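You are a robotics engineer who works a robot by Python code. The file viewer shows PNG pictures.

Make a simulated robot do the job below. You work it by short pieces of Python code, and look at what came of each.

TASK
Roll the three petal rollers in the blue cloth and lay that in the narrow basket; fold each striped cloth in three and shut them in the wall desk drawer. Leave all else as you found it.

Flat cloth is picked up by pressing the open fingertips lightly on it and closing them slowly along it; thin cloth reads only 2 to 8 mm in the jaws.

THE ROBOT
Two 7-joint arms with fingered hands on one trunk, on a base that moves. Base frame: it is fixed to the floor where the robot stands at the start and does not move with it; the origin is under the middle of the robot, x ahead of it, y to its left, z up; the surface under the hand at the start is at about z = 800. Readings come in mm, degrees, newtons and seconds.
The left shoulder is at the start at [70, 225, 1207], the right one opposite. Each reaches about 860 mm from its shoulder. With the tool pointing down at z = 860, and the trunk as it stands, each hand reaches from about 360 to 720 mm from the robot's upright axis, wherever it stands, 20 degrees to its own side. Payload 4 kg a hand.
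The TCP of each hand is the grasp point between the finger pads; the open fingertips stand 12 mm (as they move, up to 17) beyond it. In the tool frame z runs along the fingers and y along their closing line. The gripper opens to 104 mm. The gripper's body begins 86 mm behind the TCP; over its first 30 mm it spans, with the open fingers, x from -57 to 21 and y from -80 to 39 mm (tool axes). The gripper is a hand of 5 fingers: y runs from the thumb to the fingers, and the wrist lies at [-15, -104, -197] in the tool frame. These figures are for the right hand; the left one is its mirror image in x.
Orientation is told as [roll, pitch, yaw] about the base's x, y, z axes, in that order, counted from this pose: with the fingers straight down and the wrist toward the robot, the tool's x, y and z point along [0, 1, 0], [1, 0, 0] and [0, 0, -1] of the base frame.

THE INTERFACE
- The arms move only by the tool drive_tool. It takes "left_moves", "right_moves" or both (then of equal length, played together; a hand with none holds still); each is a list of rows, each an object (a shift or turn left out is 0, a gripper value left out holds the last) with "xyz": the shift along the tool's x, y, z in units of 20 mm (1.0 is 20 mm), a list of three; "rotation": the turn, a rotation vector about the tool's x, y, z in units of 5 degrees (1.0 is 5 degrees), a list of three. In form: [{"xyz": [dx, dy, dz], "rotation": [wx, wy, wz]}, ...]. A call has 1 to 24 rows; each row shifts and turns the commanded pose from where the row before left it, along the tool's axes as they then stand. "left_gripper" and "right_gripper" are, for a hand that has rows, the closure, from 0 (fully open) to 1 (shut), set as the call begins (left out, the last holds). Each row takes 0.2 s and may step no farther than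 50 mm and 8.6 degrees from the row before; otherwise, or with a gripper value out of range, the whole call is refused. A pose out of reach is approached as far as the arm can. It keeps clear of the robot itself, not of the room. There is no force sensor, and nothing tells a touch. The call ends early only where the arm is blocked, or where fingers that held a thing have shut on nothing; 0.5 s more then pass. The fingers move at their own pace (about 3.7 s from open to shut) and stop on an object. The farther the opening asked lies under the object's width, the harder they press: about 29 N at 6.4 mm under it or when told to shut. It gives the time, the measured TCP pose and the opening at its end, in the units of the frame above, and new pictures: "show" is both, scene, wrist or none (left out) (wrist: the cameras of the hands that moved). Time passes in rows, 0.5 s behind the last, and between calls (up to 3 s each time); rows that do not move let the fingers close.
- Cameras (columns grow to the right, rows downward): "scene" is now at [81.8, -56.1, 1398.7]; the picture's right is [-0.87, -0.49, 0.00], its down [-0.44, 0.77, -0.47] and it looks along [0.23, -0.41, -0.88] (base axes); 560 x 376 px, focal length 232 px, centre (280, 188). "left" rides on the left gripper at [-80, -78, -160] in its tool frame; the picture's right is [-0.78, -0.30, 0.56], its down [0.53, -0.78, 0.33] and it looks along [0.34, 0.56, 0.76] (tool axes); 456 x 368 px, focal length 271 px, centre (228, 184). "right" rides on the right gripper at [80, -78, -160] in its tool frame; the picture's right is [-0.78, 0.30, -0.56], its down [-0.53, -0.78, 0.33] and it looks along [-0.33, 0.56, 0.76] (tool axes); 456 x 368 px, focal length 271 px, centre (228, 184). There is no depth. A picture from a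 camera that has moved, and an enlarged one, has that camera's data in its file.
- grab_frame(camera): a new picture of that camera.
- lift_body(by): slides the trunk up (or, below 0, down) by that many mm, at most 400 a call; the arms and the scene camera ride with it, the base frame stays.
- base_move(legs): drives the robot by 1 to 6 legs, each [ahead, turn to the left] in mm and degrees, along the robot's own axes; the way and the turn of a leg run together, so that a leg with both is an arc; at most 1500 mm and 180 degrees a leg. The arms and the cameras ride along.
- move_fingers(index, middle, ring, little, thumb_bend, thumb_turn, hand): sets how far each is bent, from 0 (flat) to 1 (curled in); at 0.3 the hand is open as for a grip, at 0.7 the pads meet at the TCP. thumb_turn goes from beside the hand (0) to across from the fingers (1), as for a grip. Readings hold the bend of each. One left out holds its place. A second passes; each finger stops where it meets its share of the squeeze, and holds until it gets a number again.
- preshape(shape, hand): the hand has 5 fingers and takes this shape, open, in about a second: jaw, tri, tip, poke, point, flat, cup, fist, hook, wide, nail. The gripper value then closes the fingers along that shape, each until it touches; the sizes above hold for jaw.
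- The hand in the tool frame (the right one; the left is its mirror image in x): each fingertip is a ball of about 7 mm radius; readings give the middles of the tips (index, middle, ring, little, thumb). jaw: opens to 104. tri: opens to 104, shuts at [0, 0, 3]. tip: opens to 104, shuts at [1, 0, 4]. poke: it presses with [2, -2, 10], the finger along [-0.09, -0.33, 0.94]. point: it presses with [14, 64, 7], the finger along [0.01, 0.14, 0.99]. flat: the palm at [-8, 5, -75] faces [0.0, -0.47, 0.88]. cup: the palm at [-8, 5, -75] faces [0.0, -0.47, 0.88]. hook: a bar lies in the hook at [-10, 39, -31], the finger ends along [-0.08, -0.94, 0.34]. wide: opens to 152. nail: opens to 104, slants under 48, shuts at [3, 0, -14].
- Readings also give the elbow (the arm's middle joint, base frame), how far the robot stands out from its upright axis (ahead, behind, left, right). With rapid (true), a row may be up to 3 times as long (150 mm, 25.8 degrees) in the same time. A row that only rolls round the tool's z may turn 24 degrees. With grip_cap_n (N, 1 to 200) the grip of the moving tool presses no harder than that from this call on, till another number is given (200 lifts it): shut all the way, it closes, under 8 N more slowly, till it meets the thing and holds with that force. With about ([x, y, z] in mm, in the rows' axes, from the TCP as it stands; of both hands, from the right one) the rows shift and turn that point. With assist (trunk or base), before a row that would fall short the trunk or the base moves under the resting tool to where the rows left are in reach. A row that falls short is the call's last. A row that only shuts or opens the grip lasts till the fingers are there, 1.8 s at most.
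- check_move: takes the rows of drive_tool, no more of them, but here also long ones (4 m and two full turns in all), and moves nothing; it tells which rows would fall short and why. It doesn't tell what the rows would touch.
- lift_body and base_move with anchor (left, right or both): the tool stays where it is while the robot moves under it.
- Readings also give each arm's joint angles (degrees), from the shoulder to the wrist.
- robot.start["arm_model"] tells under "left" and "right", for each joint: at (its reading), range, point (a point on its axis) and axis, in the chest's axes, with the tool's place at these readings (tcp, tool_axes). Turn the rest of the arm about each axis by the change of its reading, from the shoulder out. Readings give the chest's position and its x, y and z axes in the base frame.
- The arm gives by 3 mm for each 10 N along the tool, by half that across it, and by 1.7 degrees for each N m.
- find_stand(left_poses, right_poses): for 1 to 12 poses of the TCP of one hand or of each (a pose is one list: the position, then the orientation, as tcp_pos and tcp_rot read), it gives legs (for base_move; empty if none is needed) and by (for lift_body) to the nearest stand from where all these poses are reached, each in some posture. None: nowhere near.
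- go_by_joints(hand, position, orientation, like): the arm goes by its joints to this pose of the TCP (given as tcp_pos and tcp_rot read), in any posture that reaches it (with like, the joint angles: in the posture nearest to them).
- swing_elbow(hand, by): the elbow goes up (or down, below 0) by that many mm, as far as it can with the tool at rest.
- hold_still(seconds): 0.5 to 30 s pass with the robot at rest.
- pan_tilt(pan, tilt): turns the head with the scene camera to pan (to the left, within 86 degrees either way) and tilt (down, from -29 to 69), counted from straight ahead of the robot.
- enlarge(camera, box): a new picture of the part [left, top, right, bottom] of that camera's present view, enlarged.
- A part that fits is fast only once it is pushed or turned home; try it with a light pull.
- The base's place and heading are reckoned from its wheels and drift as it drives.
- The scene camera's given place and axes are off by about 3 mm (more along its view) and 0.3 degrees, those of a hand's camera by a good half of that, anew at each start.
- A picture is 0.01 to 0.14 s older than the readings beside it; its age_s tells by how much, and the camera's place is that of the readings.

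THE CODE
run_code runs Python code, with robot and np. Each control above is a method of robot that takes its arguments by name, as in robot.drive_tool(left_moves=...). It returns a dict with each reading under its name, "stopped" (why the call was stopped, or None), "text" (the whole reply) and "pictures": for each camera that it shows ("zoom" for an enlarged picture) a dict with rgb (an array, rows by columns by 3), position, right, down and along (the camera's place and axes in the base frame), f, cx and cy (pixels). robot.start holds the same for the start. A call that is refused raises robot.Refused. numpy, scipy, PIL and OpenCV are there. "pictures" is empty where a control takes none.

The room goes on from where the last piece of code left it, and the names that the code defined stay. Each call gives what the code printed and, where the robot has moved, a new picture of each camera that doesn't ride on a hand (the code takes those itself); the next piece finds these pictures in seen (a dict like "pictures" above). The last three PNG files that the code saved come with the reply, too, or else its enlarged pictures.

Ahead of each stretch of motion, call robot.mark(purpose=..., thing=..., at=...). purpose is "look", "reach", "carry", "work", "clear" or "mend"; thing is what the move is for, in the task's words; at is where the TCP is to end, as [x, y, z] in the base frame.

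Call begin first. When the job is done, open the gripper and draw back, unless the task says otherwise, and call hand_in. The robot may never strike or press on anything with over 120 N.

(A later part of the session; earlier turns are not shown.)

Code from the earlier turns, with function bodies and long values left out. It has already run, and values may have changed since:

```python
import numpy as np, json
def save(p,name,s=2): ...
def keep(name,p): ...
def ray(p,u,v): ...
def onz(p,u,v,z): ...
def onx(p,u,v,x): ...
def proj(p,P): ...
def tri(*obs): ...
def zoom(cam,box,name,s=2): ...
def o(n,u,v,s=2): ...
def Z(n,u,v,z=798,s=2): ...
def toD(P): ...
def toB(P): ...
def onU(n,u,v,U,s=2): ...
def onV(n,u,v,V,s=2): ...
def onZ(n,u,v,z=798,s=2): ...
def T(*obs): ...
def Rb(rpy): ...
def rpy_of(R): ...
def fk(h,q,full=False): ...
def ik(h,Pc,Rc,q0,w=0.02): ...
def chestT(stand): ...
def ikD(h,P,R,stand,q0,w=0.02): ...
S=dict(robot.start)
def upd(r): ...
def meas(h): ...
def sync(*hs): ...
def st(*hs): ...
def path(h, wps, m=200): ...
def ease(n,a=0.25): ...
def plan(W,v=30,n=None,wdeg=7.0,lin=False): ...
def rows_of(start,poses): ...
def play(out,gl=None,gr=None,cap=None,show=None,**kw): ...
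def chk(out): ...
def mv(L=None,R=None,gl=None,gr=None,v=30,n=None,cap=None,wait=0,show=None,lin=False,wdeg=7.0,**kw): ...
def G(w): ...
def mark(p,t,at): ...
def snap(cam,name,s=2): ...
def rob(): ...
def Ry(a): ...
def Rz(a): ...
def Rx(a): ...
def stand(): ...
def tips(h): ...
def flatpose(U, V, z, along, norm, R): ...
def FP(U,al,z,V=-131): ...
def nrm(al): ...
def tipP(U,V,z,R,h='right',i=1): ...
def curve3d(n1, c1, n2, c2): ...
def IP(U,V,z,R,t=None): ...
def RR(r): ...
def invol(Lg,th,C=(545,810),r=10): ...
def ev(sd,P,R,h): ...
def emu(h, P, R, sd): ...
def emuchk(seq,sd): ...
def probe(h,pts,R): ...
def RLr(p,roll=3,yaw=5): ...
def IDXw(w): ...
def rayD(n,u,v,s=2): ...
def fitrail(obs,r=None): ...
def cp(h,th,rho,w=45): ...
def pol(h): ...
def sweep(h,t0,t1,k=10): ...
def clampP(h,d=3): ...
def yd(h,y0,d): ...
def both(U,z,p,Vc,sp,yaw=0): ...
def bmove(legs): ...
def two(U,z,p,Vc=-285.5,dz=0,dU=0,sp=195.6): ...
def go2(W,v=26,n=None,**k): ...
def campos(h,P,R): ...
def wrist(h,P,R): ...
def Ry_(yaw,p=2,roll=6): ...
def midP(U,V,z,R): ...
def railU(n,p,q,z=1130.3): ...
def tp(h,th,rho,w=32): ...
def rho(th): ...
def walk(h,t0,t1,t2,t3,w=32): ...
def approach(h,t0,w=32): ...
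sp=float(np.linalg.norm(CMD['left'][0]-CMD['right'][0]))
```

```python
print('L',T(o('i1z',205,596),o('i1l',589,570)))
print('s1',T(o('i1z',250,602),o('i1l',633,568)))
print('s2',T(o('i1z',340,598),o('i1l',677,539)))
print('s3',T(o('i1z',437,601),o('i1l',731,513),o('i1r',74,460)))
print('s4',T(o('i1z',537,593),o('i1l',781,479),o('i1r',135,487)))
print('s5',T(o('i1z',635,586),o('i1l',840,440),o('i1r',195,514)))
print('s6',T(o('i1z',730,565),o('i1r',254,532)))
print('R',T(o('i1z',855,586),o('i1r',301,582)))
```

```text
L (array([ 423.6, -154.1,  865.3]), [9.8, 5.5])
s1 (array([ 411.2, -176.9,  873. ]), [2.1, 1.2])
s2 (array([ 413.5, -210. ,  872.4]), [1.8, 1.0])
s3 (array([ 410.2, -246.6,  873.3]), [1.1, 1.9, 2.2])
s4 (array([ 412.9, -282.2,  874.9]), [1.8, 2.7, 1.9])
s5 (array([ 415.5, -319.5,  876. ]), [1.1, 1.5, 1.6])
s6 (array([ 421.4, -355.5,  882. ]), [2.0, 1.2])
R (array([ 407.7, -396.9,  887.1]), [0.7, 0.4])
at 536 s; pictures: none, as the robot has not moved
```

```python
W=[two(362,1062,-3,-279,dz=1,sp=sp),two(335,995,-3,-278,dz=2,sp=sp),two(331,925,-3,-278,dz=2,sp=sp),two(320,902,-3,-278,dz=2,sp=sp),two(298,886,-3,-278,dz=2,sp=sp),two(250,842,-3,-277,dz=2,sp=sp),two(203,802,-3,-277,dz=2,sp=sp)]
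mark('work','grey striped cloth (fold in three in the drawer)',(203,-277,802))
go2(W,v=24); st()
snap('left','i2l'); snap('right','i2r'); zoom('scene',[220,235,400,356],'i2d')
```

```text
rows 21
left P [ 202.2 -177.8  804.2] rpy [-2.7 -3.1 -4.8] err [-0.8  0.3  0.2] w 0.0 q [ 40.  32. -87. 126.   2. -88.  85.] elb [ 75.  165.9 987. ]
right P [ 203.4 -375.9  800.3] rpy [ 3.4 -3.2  4.9] err [ 0.4 -0.   0.3] w 7.0 q [ 34.  56. -81. 132.   3. -70.  83.] elb [   8.2 -706.8 1045. ]
t 540.5 stopped None chest [-179.8 -219.3 1207.9]
at 541 s; pictures: scene, i2l.png, i2r.png, i2d.png
```

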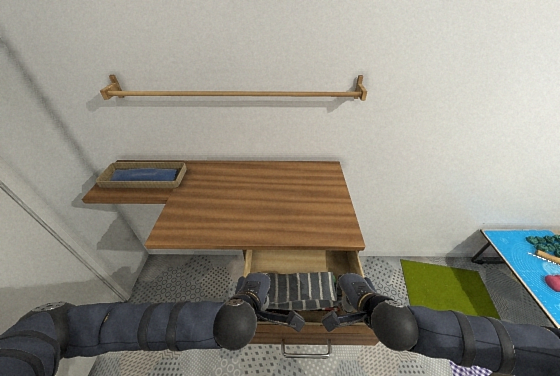

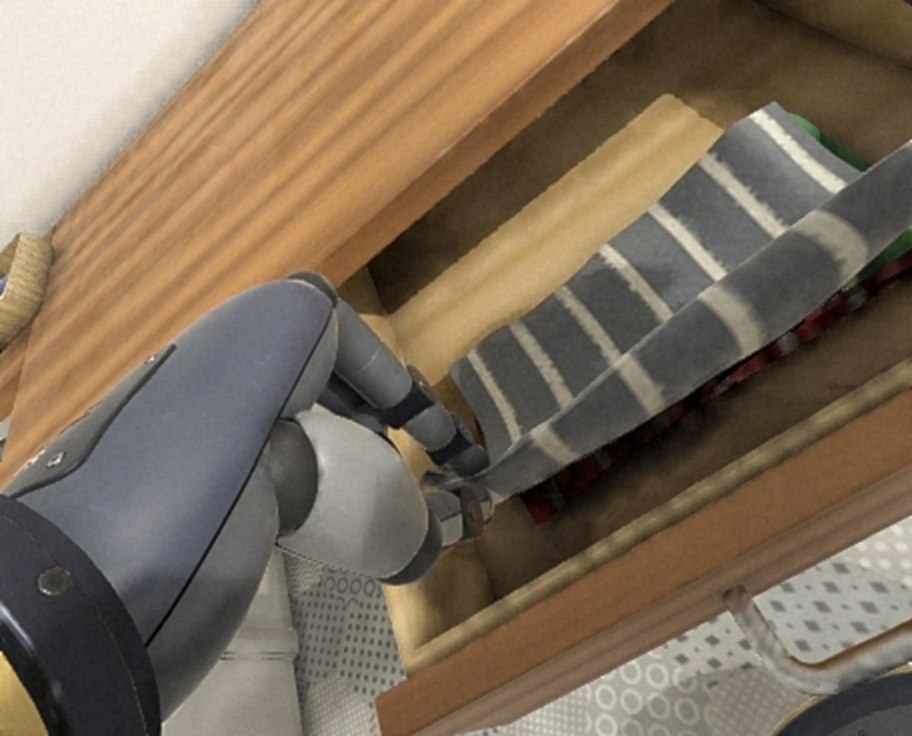

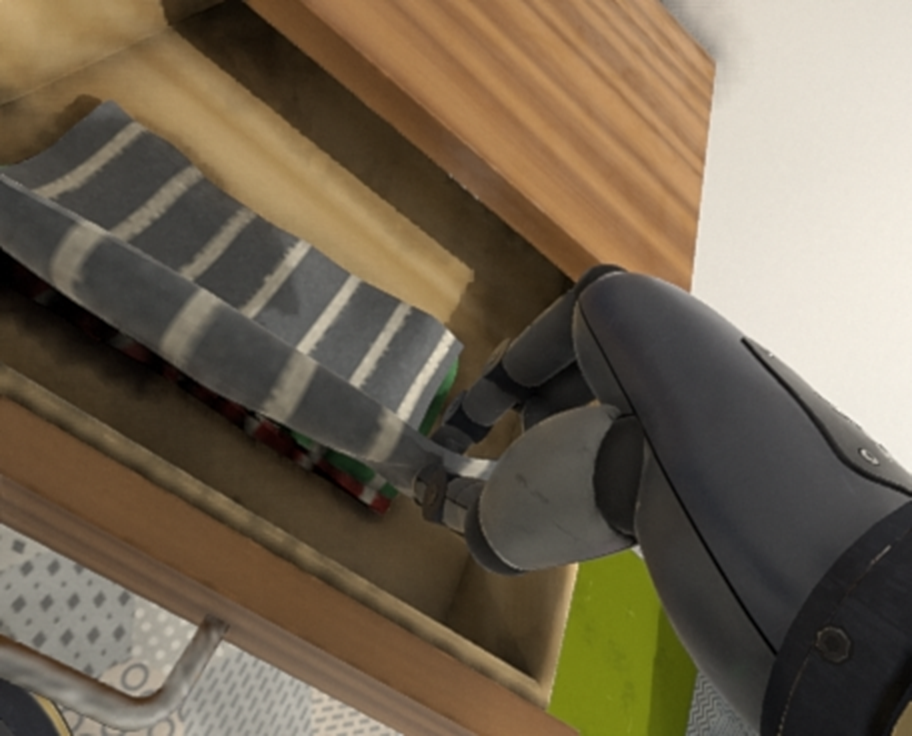

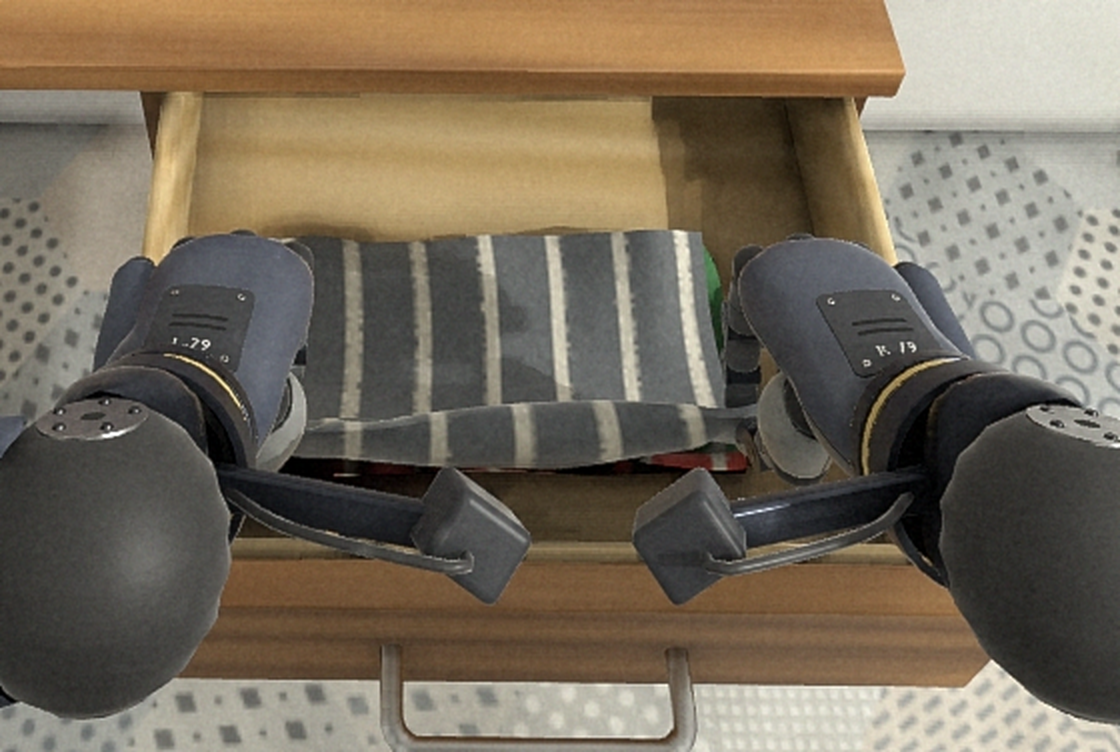

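```python
print('hem L',T(o('i2l',448,369),o('i2r',108,99)))
print('s1',T(o('i2l',472,354),o('i2r',137,125)))
print('s2',T(o('i2l',515,323),o('i2r',196,170),o('i2d',349,240)))
print('s4',T(o('i2l',605,247),o('i2r',304,243),o('i2d',484,236)))
print('s6',T(o('i2l',706,157),o('i2r',405,305),o('i2d',616,233)))
print('R',T(o('i2l',775,101),o('i2r',462,346),o('i2d',701,232)))
for a,b,z in [((349,242),(350,410),698),((484,238),(494,398),702),((617,235),(632,395),706)]:
    A=onZ('i2d',*a,z);B=onZ('i2d',*b,z-2); d=A-B; print(A,B,round(np.degrees(np.arctan2(d[1],d[0])),1))
```

```text
hem L (array([ 335.5, -149.5,  698. ]), [0.4, 0.5])
s1 (array([ 332.2, -169.3,  699.1]), [0.3, 0.3])
s2 (array([ 339.9, -202.3,  689.3]), [0.4, 0.3, 0.4])
s4 (array([ 339.8, -275. ,  695.3]), [0.1, 0.1, 0.2])
s6 (array([ 333.3, -344.1,  712.2]), [0.1, 0.7, 0.7])
R (array([ 335.2, -388.3,  711.5]), [1.4, 0.8, 0.9])
[ 334.5 -202.7  698. ] [ 248.4 -204.8  696. ] 1.4
[ 335.2 -274.6  702. ] [ 252.9 -275.5  700. ] 0.6
[ 335.2 -344.8  706. ] [ 253.2 -342.7  704. ] -1.5
at 541 s; pictures: none, as the robot has not moved
```

```python
W=[two(222,787,-3,-277,dz=0,sp=sp),two(251,769,-3,-277,dz=-1,dU=1,sp=sp),two(281,746,-3.5,-277,dz=-2,dU=2,sp=sp),two(298,728,-4.5,-277,dz=-3,dU=2,sp=sp),two(305,717,-5.5,-277,dz=-3.5,dU=2,sp=sp)]
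mark('work','grey striped cloth (second fold)',(305,-277,717))
go2(W,v=18); st()
snap('left','i3l'); snap('right','i3r'); zoom('scene',[220,235,400,356],'i3d')
```

```text
rows 10
left P [ 306.3 -177.8  713.7] rpy [-2.9 -5.8 -4.9] err [-0.7  0.4  0.2] w 0.0 q [ 40.  27. -86.  97.   0. -64.  84.] elb [ 85.1 140.8 978. ]
right P [ 303.4 -375.2  721.2] rpy [ 3.  -5.8  5.1] err [0.4 0.6 0.7] w 7.0 q [ 36.  46. -80. 105.   2. -54.  81.] elb [  40.4 -666.1 1013. ]
t 543.0 stopped None chest [-179.8 -219.2 1207.1]
at 544 s; pictures: scene, i3l.png, i3r.png, i3d.png
```

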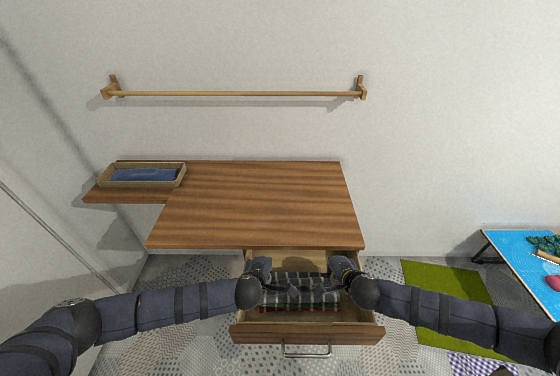

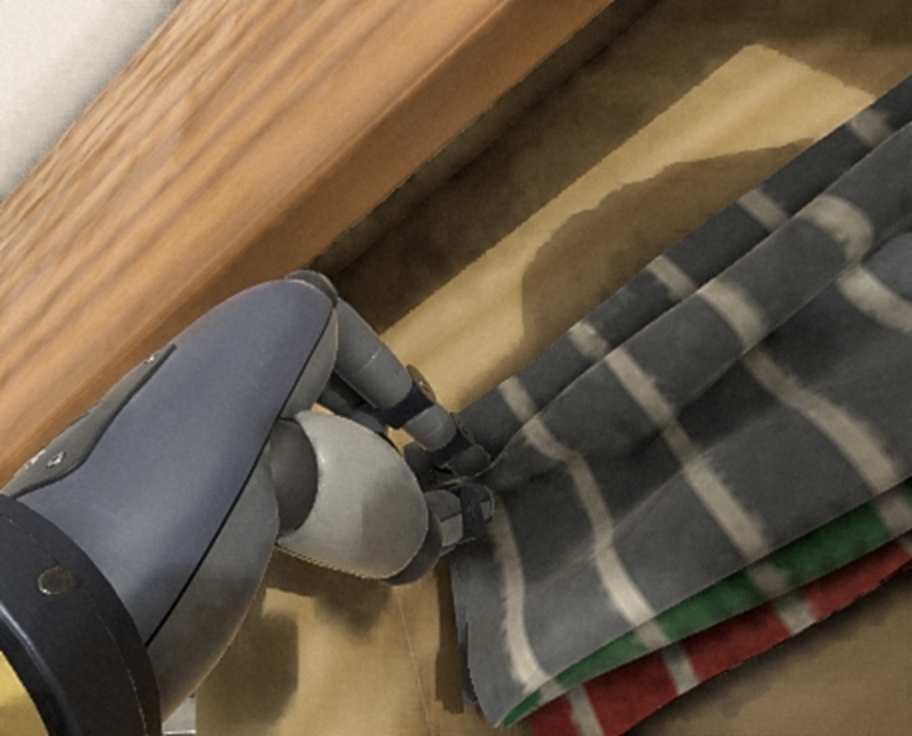

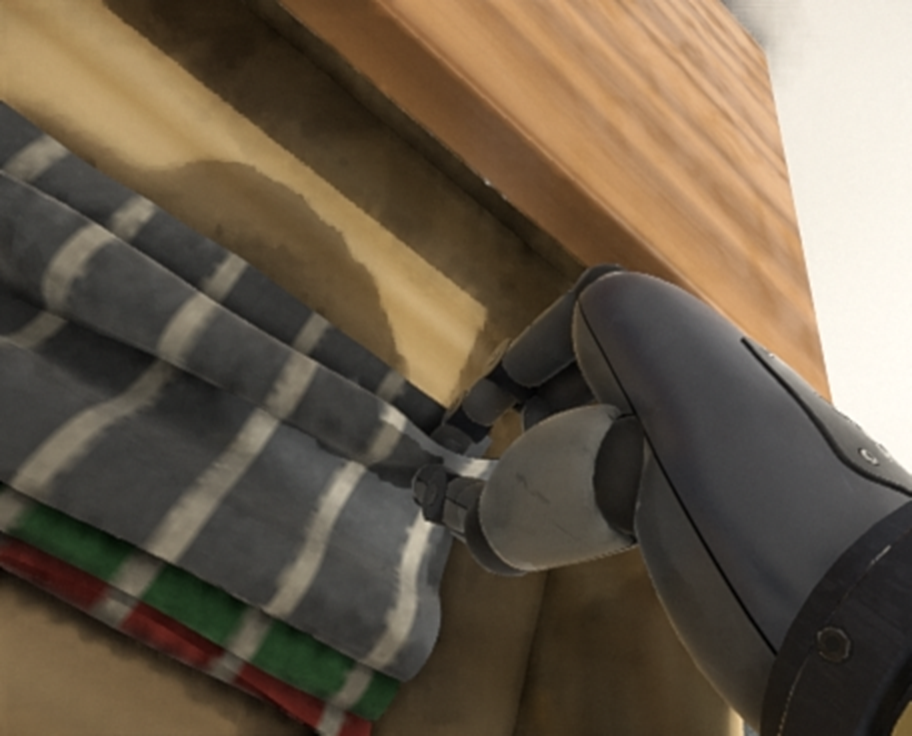

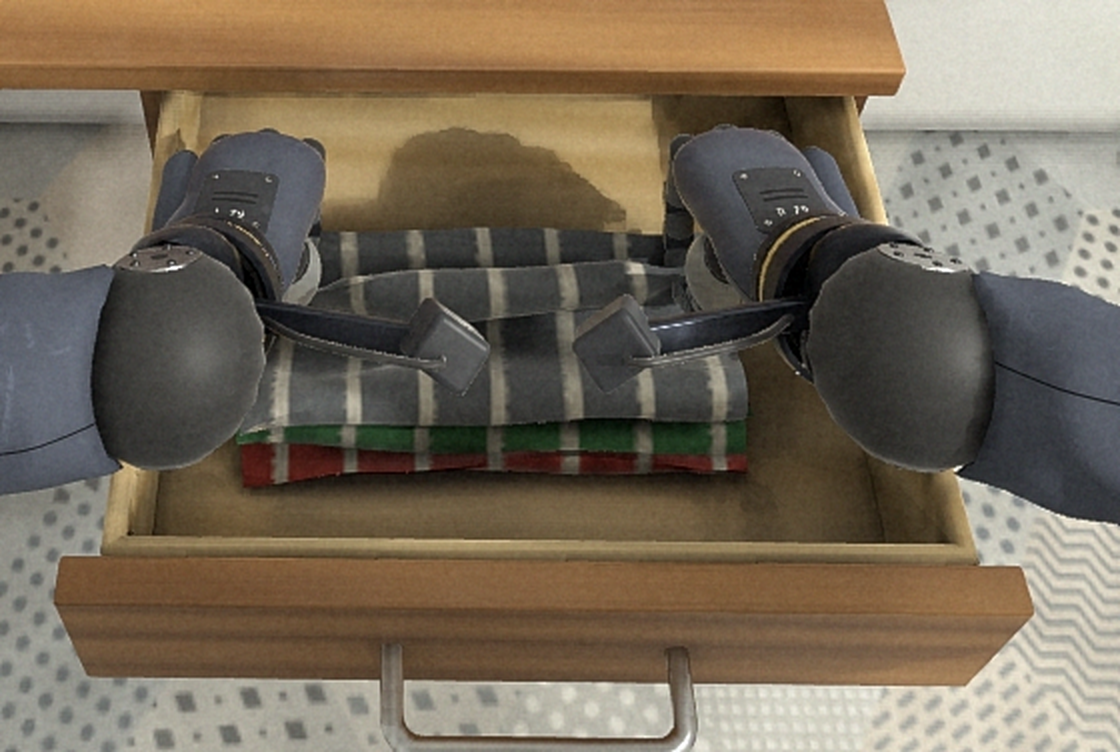

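```python
print('fold',[onZ('i3d',*p,706) for p in [(237,432),(496,424),(745,418)]])
mark('work','grey striped cloth (lay the fold flat)',(314,-277,714))
go2([two(314,714.5,-7.5,-277,dz=-3.5,dU=2,sp=sp)],n=2)
mark('clear','grey striped cloth',(297,-277,805))
go2([two(316,714.5,-8.5,-277,dz=-3.5,dU=2,sp=sp)],n=5,gl=G(22),gr=G(22))
go2([two(326,716,-11,-277,dz=-3.5,dU=2,sp=sp),two(328,727,-13,-277,dz=-3,dU=2,sp=sp),two(314,762,-11,-277,dz=-1,sp=sp),two(297,805,-10,-277,sp=sp)],v=20); st()
snap('left','i4l'); snap('right','i4r'); zoom('scene',[220,235,400,356],'i4d')
```

```text
fold [array([ 233.4, -151.3,  706. ]), array([ 237.9, -275.3,  706. ]), array([ 241.4, -395.2,  706. ])]
rows 2
rows 5
rows 7
left P [ 295.7 -177.6  804.9] rpy [ -2.7 -10.1  -4.4] err [-1.3  0.6 -0.1] w 23.2 q [ 44.  31. -84. 114.   1. -77.  83.] elb [ 94.  160.1 999. ]
right P [ 297.1 -376.1  805.8] rpy [  3.1 -10.4   4.5] err [ 0.1 -0.2  0.8] w 21.6 q [ 39.  52. -77. 120.   3. -62.  80.] elb [  35.8 -690.1 1040. ]
t 548.2 stopped None chest [-179.8 -219.2 1207.8]
at 548 s; pictures: scene, i4l.png, i4r.png, i4d.png
```

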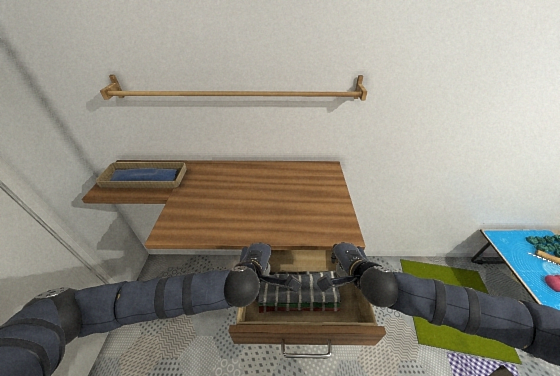

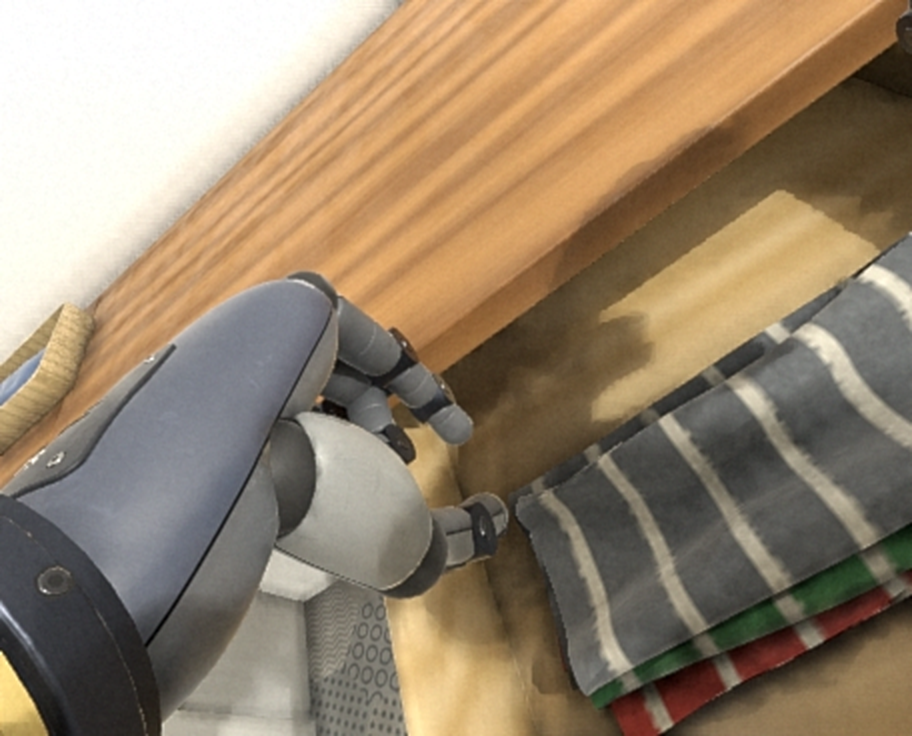

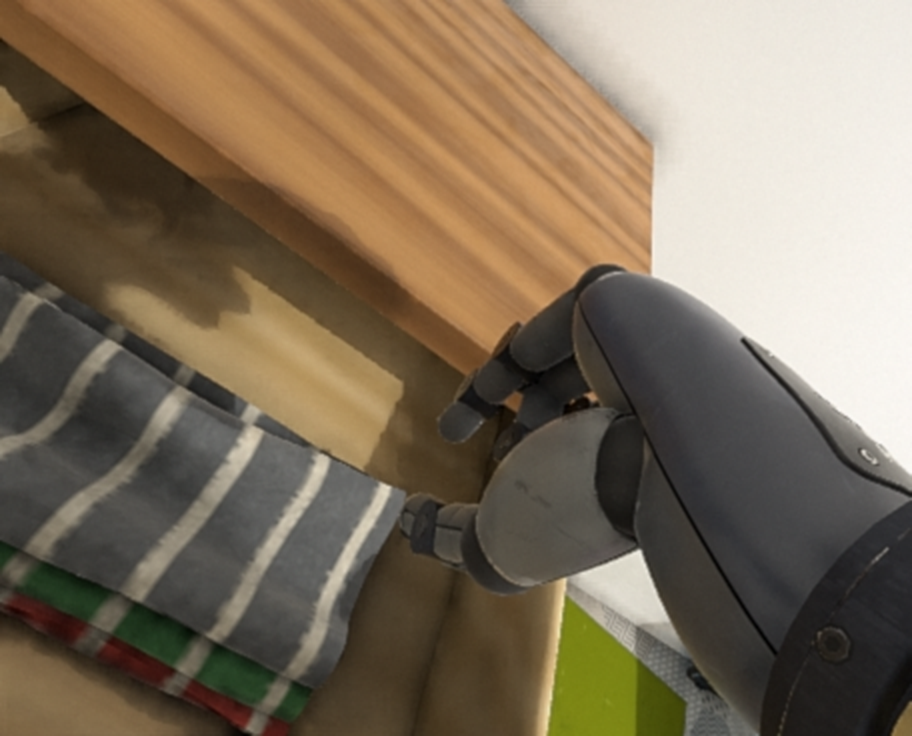

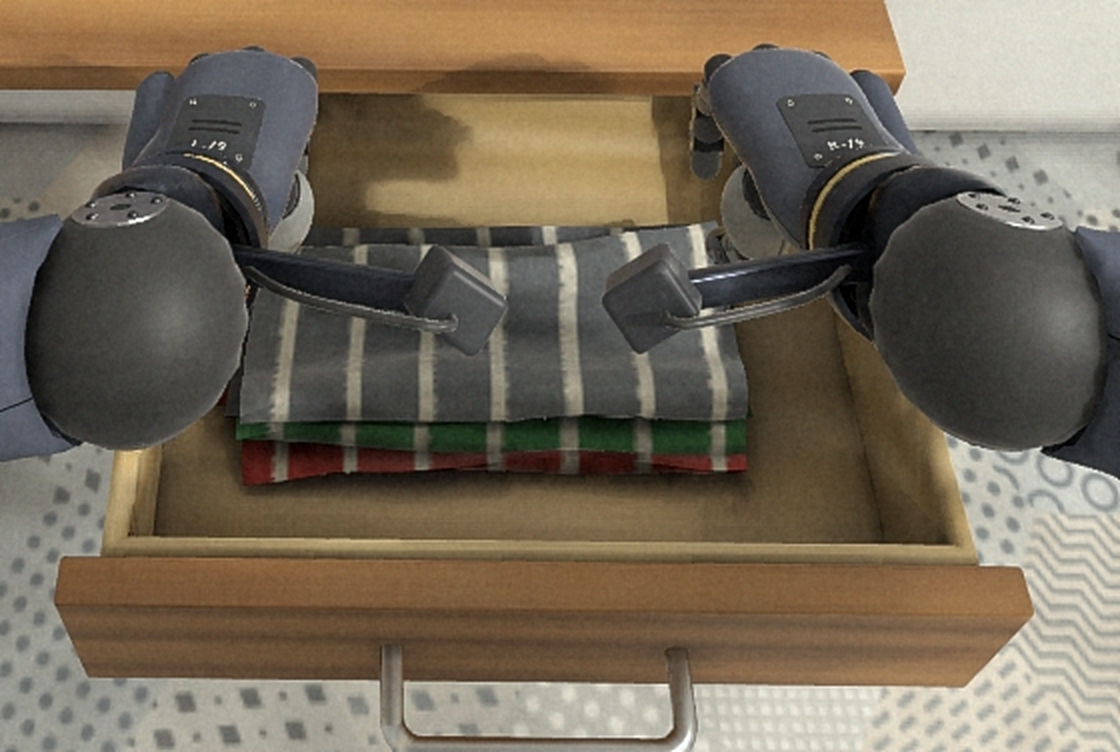

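```python
print('far s2',T(o('i4l',601,459),o('i4r',34,296),o('i4d',359,246)))
print('far s4',T(o('i4l',740,378),o('i4r',180,390),o('i4d',496,248)))
print('far s5',T(o('i4l',802,330),o('i4r',252,426),o('i4d',565,244)))
print('far s6',T(o('i4l',870,268),o('i4r',321,456),o('i4d',628,233)))
print('near s4',T(o('i4l',866,546),o('i4r',36,556),o('i4d',497,419)))
print('near s6',T(o('i4r',217,638),o('i4d',647,417)),'near s2',T(o('i4l',700,632),o('i4d',354,421)))
zoom('left',[240,230,360,368],'i4lz'); zoom('right',[110,230,230,368],'i4rz')
```

```text
far s2 (array([ 325.3, -207.7,  711.4]), [1.0, 0.6, 0.5])
far s4 (array([ 321.1, -279.4,  716.2]), [0.5, 0.8, 1.0])
far s5 (array([ 328.4, -314.9,  709.1]), [1.0, 0.8, 1.3])
far s6 (array([ 331.1, -349.2,  716.1]), [1.5, 1.1, 0.4])
near s4 (array([ 245.7, -276.6,  690. ]), [2.1, 2.8, 1.4])
near s6 (array([ 244.8, -350.7,  698.3]), [1.4, 1.2]) near s2 (array([ 242.7, -205.9,  699.4]), [1.9, 1.5])
at 548 s; pictures: i4lz.png, i4rz.png
```

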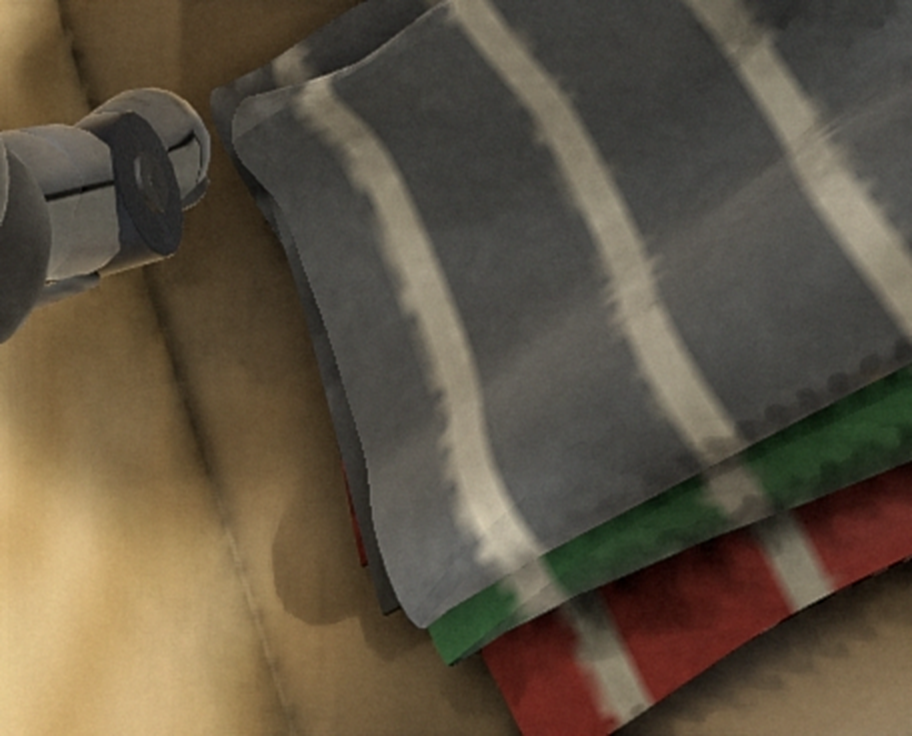

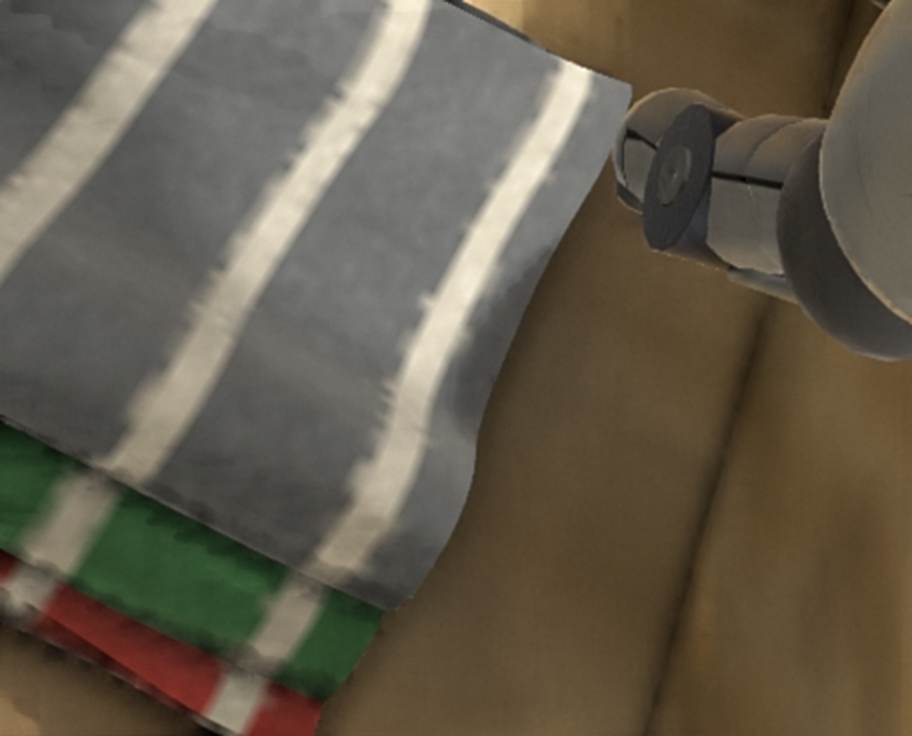

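```python
RRr=lambda p: Rx(3)@Rz(5)@Rb([0,p,0]); RLl=lambda p: Rx(-3)@Rz(-5)@Rb([0,p,0])
Wr=[((215,-378,828),RRr(-20)),((118,-380,815),RRr(-36)),((98,-380,772),RRr(-45)),((116,-380,737),RRr(-48))]
Wl=[((275,-140,850),RLl(-14)),((255,-85,890),RLl(-18)),((240,-35,915),RLl(-21)),((232,0,925),RLl(-23))]
out=plan({'left':[(np.array(p,float),r) for p,r in Wl],'right':[(np.array(p,float),r) for p,r in Wr]},v=28); print(len(out['left']))
print([tuple(np.round(p[0][[0,2]])) for p in out['right']])
full={'right':out['right'][::2]+[out['right'][-1]]+[(np.array([U,-380,737.]),RRr(-48-4*(U-116)/250)) for U in (160,210,260,310,366)]}
print(chk(full)['text'][:300]); print(chk(out)['text'][:100])
print([ (k,v) for k,v in S.items() if 'stand' in k or 'ahead' in k or 'out' in k])
```

```text
14
[(np.float64(290.0), np.float64(808.0)), (np.float64(277.0), np.float64(814.0)), (np.float64(256.0), np.float64(821.0)), (np.float64(233.0), np.float64(827.0)), (np.float64(209.0), np.float64(828.0)), (np.float64(182.0), np.float64(827.0)), (np.float64(154.0), np.float64(824.0)), (np.float64(130.0), np.float64(819.0)), (np.float64(115.0), np.float64(813.0)), (np.float64(104.0), np.float64(796.0)), (np.float64(98.0), np.float64(775.0)), (np.float64(102.0), np.float64(757.0)), (np.float64(111.0), np.float64(744.0)), (np.float64(116.0), np.float64(737.0))]
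every row is in reach
right fingertips at the last pose, as now bent (base frame): [[194.0, -501.0, 749.0], [139.0, -493.0, 763.0], [126.0, -505.0, 765.0], [117.0, -513.0, 766.0], [173.0, -492.0, 720.0]]
left hand would fall short: row 12, 13 (row 12: joint 4 at its end (1 is at the shoulder); short by 
[('stands out', [520.0, 270.0, 440.0, 540.0]), ("left joints allow a turn about the tool's z of", [80.0, -60.0]), ("right joints allow a turn about the tool's z of", [70.0, -60.0])]
at 548 s; pictures: scene
```

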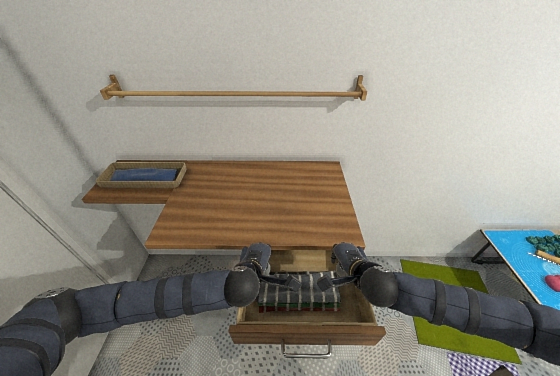

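```python
Wr=[((215,-380,828),RRr(-20)),((120,-384,815),RRr(-36)),((100,-385,772),RRr(-45)),((117,-385,738),RRr(-48))]
Wl=[((296,-150,840),RLl(-11)),((298,-105,870),RLl(-13)),((300,-55,890),RLl(-14)),((300,-10,900),RLl(-15))]
out=plan({'left':[(np.array(p,float),r) for p,r in Wl],'right':[(np.array(p,float),r) for p,r in Wr]},v=28); t=chk(out)['text']; print(t[:100])
if 'short' not in t:
    mark('reach','wall desk drawer',(117,-385,738))
    play(out,gl=0,gr=1); st()
    snap('right','j0r'); zoom('scene',[220,235,400,356],'j0d'); zoom('scene',[250,260,350,327],'j0z')
```

```text
every row is in reach
left fingertips at the last pose, as now bent (base frame): [[285.0, -140.0, 9
left P [299.   -9.9 900.6] rpy [ -3.  -15.   -4.4] err [-1.   0.1  0.6] w 99.1 q [ 49.  66. -76. 132.  12. -61.  78.] elb [   7.1  298.7 1109. ]
right P [ 117.3 -384.7  738.8] rpy [  4.7 -48.2   1.6] err [0.3 0.3 0.8] w 0.0 q [  4.  48. -92. 106. -86. -84. 125.] elb [ -93.4 -675.4  971. ]
t 551.4 stopped None chest [-179.8 -219.1 1206.7]
at 551 s; pictures: scene, j0r.png, j0d.png, j0z.png
```

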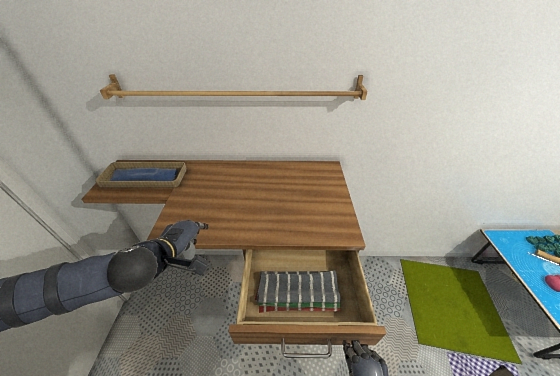

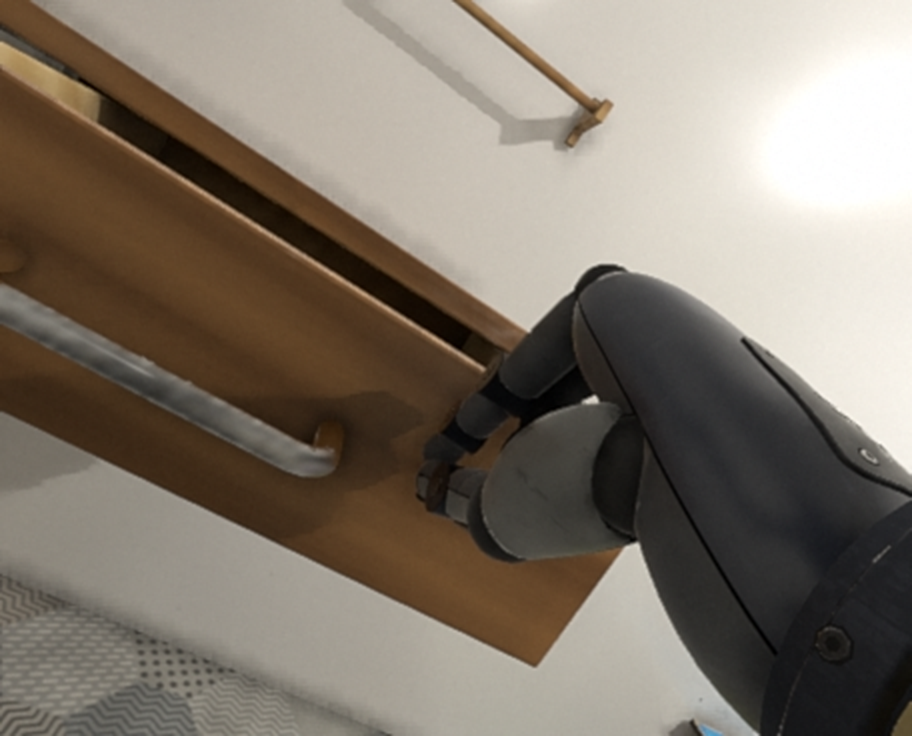

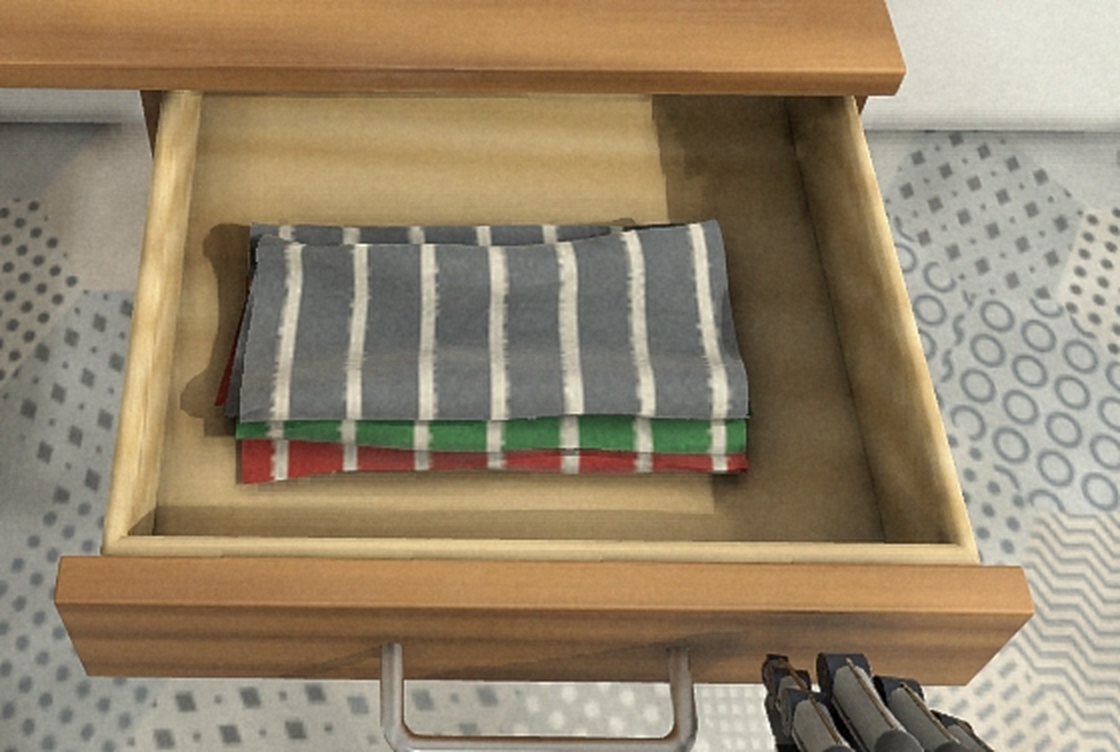

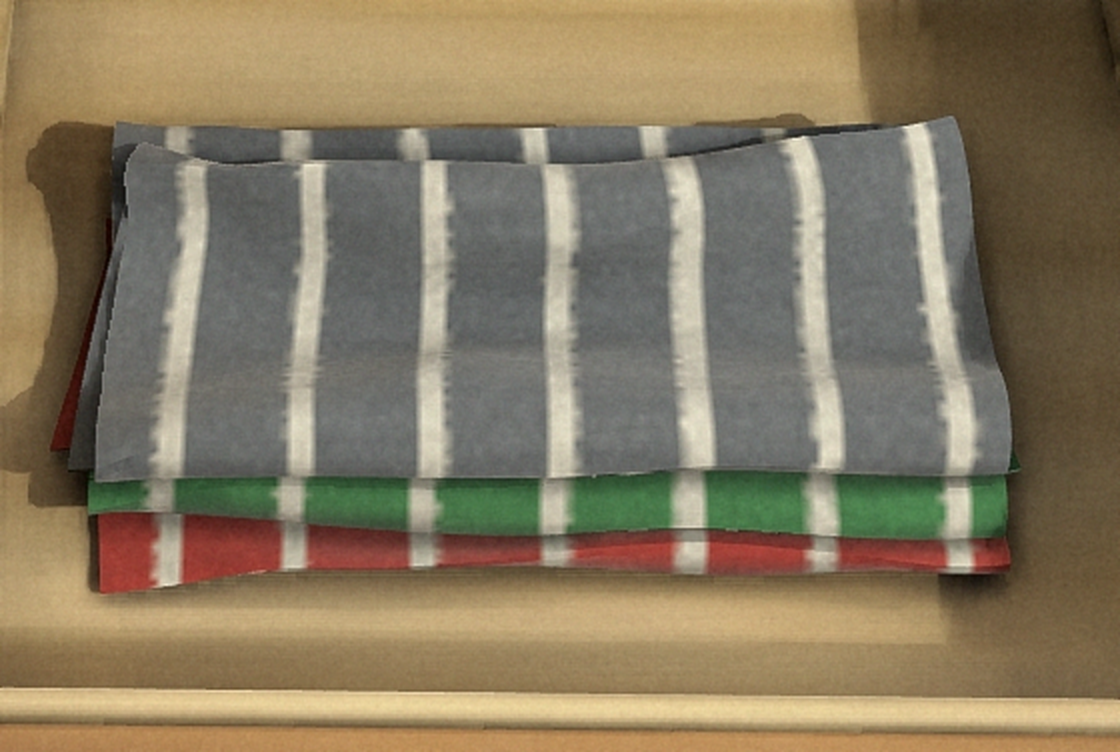

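```python
zoom('scene',[295,290,345,323],'j1a'); zoom('scene',[250,275,300,318],'j1b'); zoom('scene',[85,140,195,214],'j1c')
print([np.round(onZ('j0z',*p,z),0) for p,z in [((115,123),700),((950,117),712),((1010,473),702),((97,482),702)]])
```

```text
[array([ 343., -150.,  700.]), array([ 340., -396.,  712.]), array([ 243., -397.,  702.]), array([ 239., -152.,  702.])]
at 551 s; pictures: j1a.png, j1b.png, j1c.png
```

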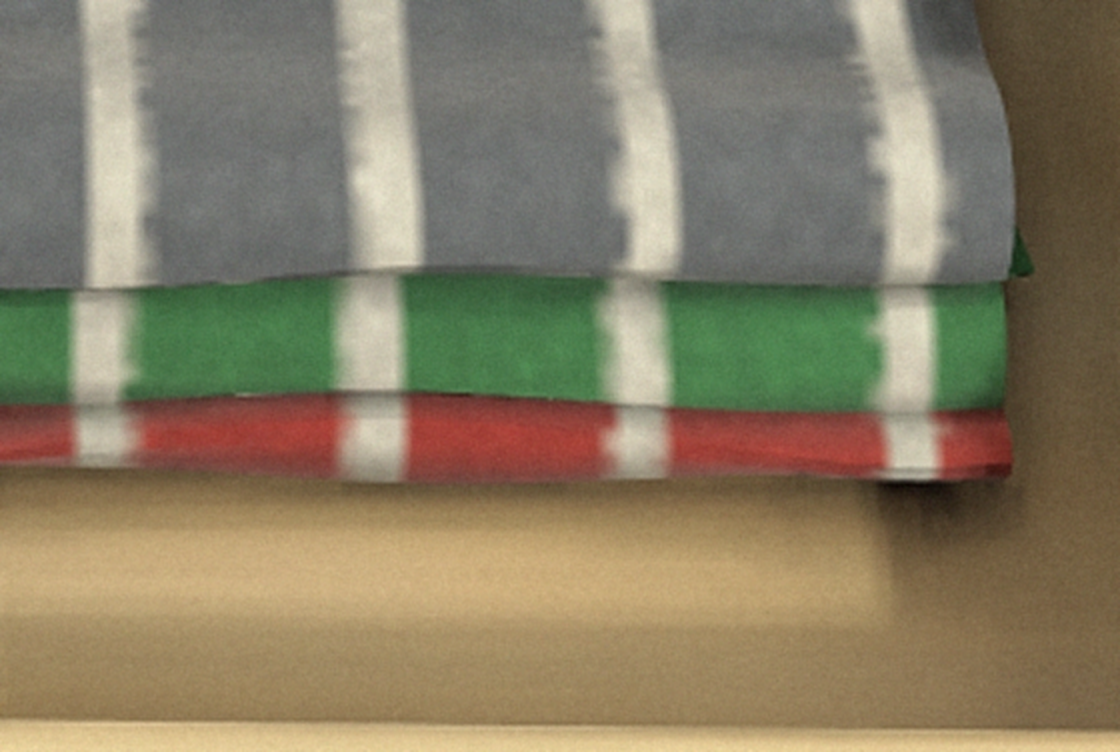

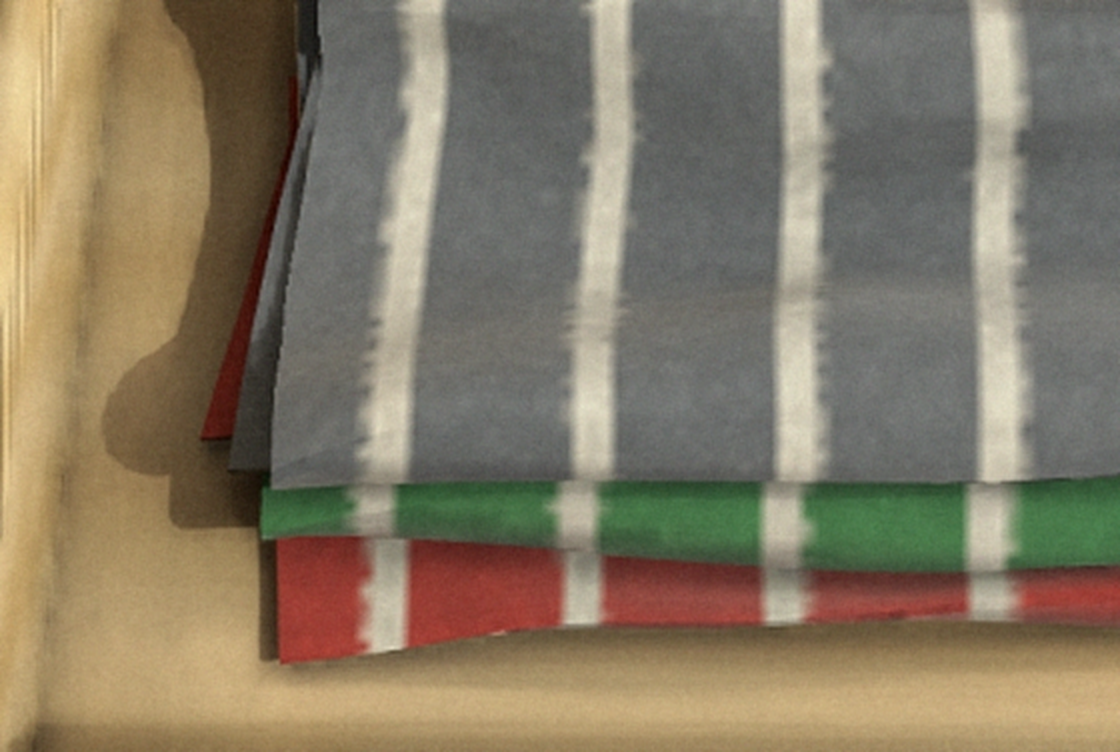

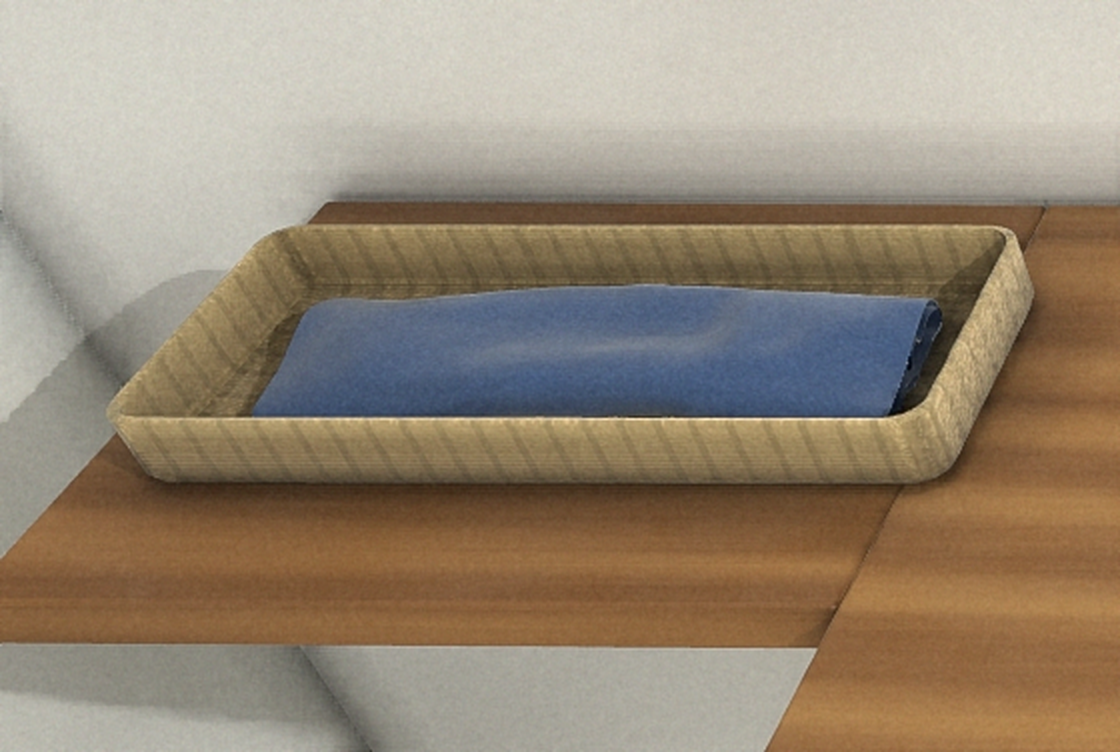

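```python
ft=np.array(S['right_fingertips']); off=(RRr(-54)@ft[0])[0]+7; print('tip front offset',off,(RRr(-54)@ft[4])[0]+7)
Uend=376-off+1
out=plan({'right':[(np.array([Uend,-385,738.]),RRr(-54))]},n=24); print([round(p[0][0]) for p in out['right']],chk(out)['text'][:50])
mark('work','wall desk drawer (push shut)',(Uend,-385,738))
play(out); st('right'); print(S['right_fingertips'][0])
snap('right','j2r'); zoom('scene',[220,215,400,336],'j2d')
```

```text
tip front offset 14.640708017454692 5.892354058025337
[120, 125, 132, 141, 152, 165, 177, 190, 202, 215, 227, 240, 252, 265, 277, 290, 302, 315, 327, 338, 347, 354, 359, 362] every row is in reach
right fingertips at the last
right P [ 360.5 -385.3  738.2] rpy [  5.2 -54.    0.9] err [-1.9 -0.3  0.2] w 6.2 q [ 26.  38. -83.  83. -76. -63. 134.] elb [  12.6 -628.2  961. ]
t 556.4 stopped None chest [-180.3 -219.4 1207.2]
[3.6, 2.4, 1.7]
at 557 s; pictures: scene, j2r.png, j2d.png
```

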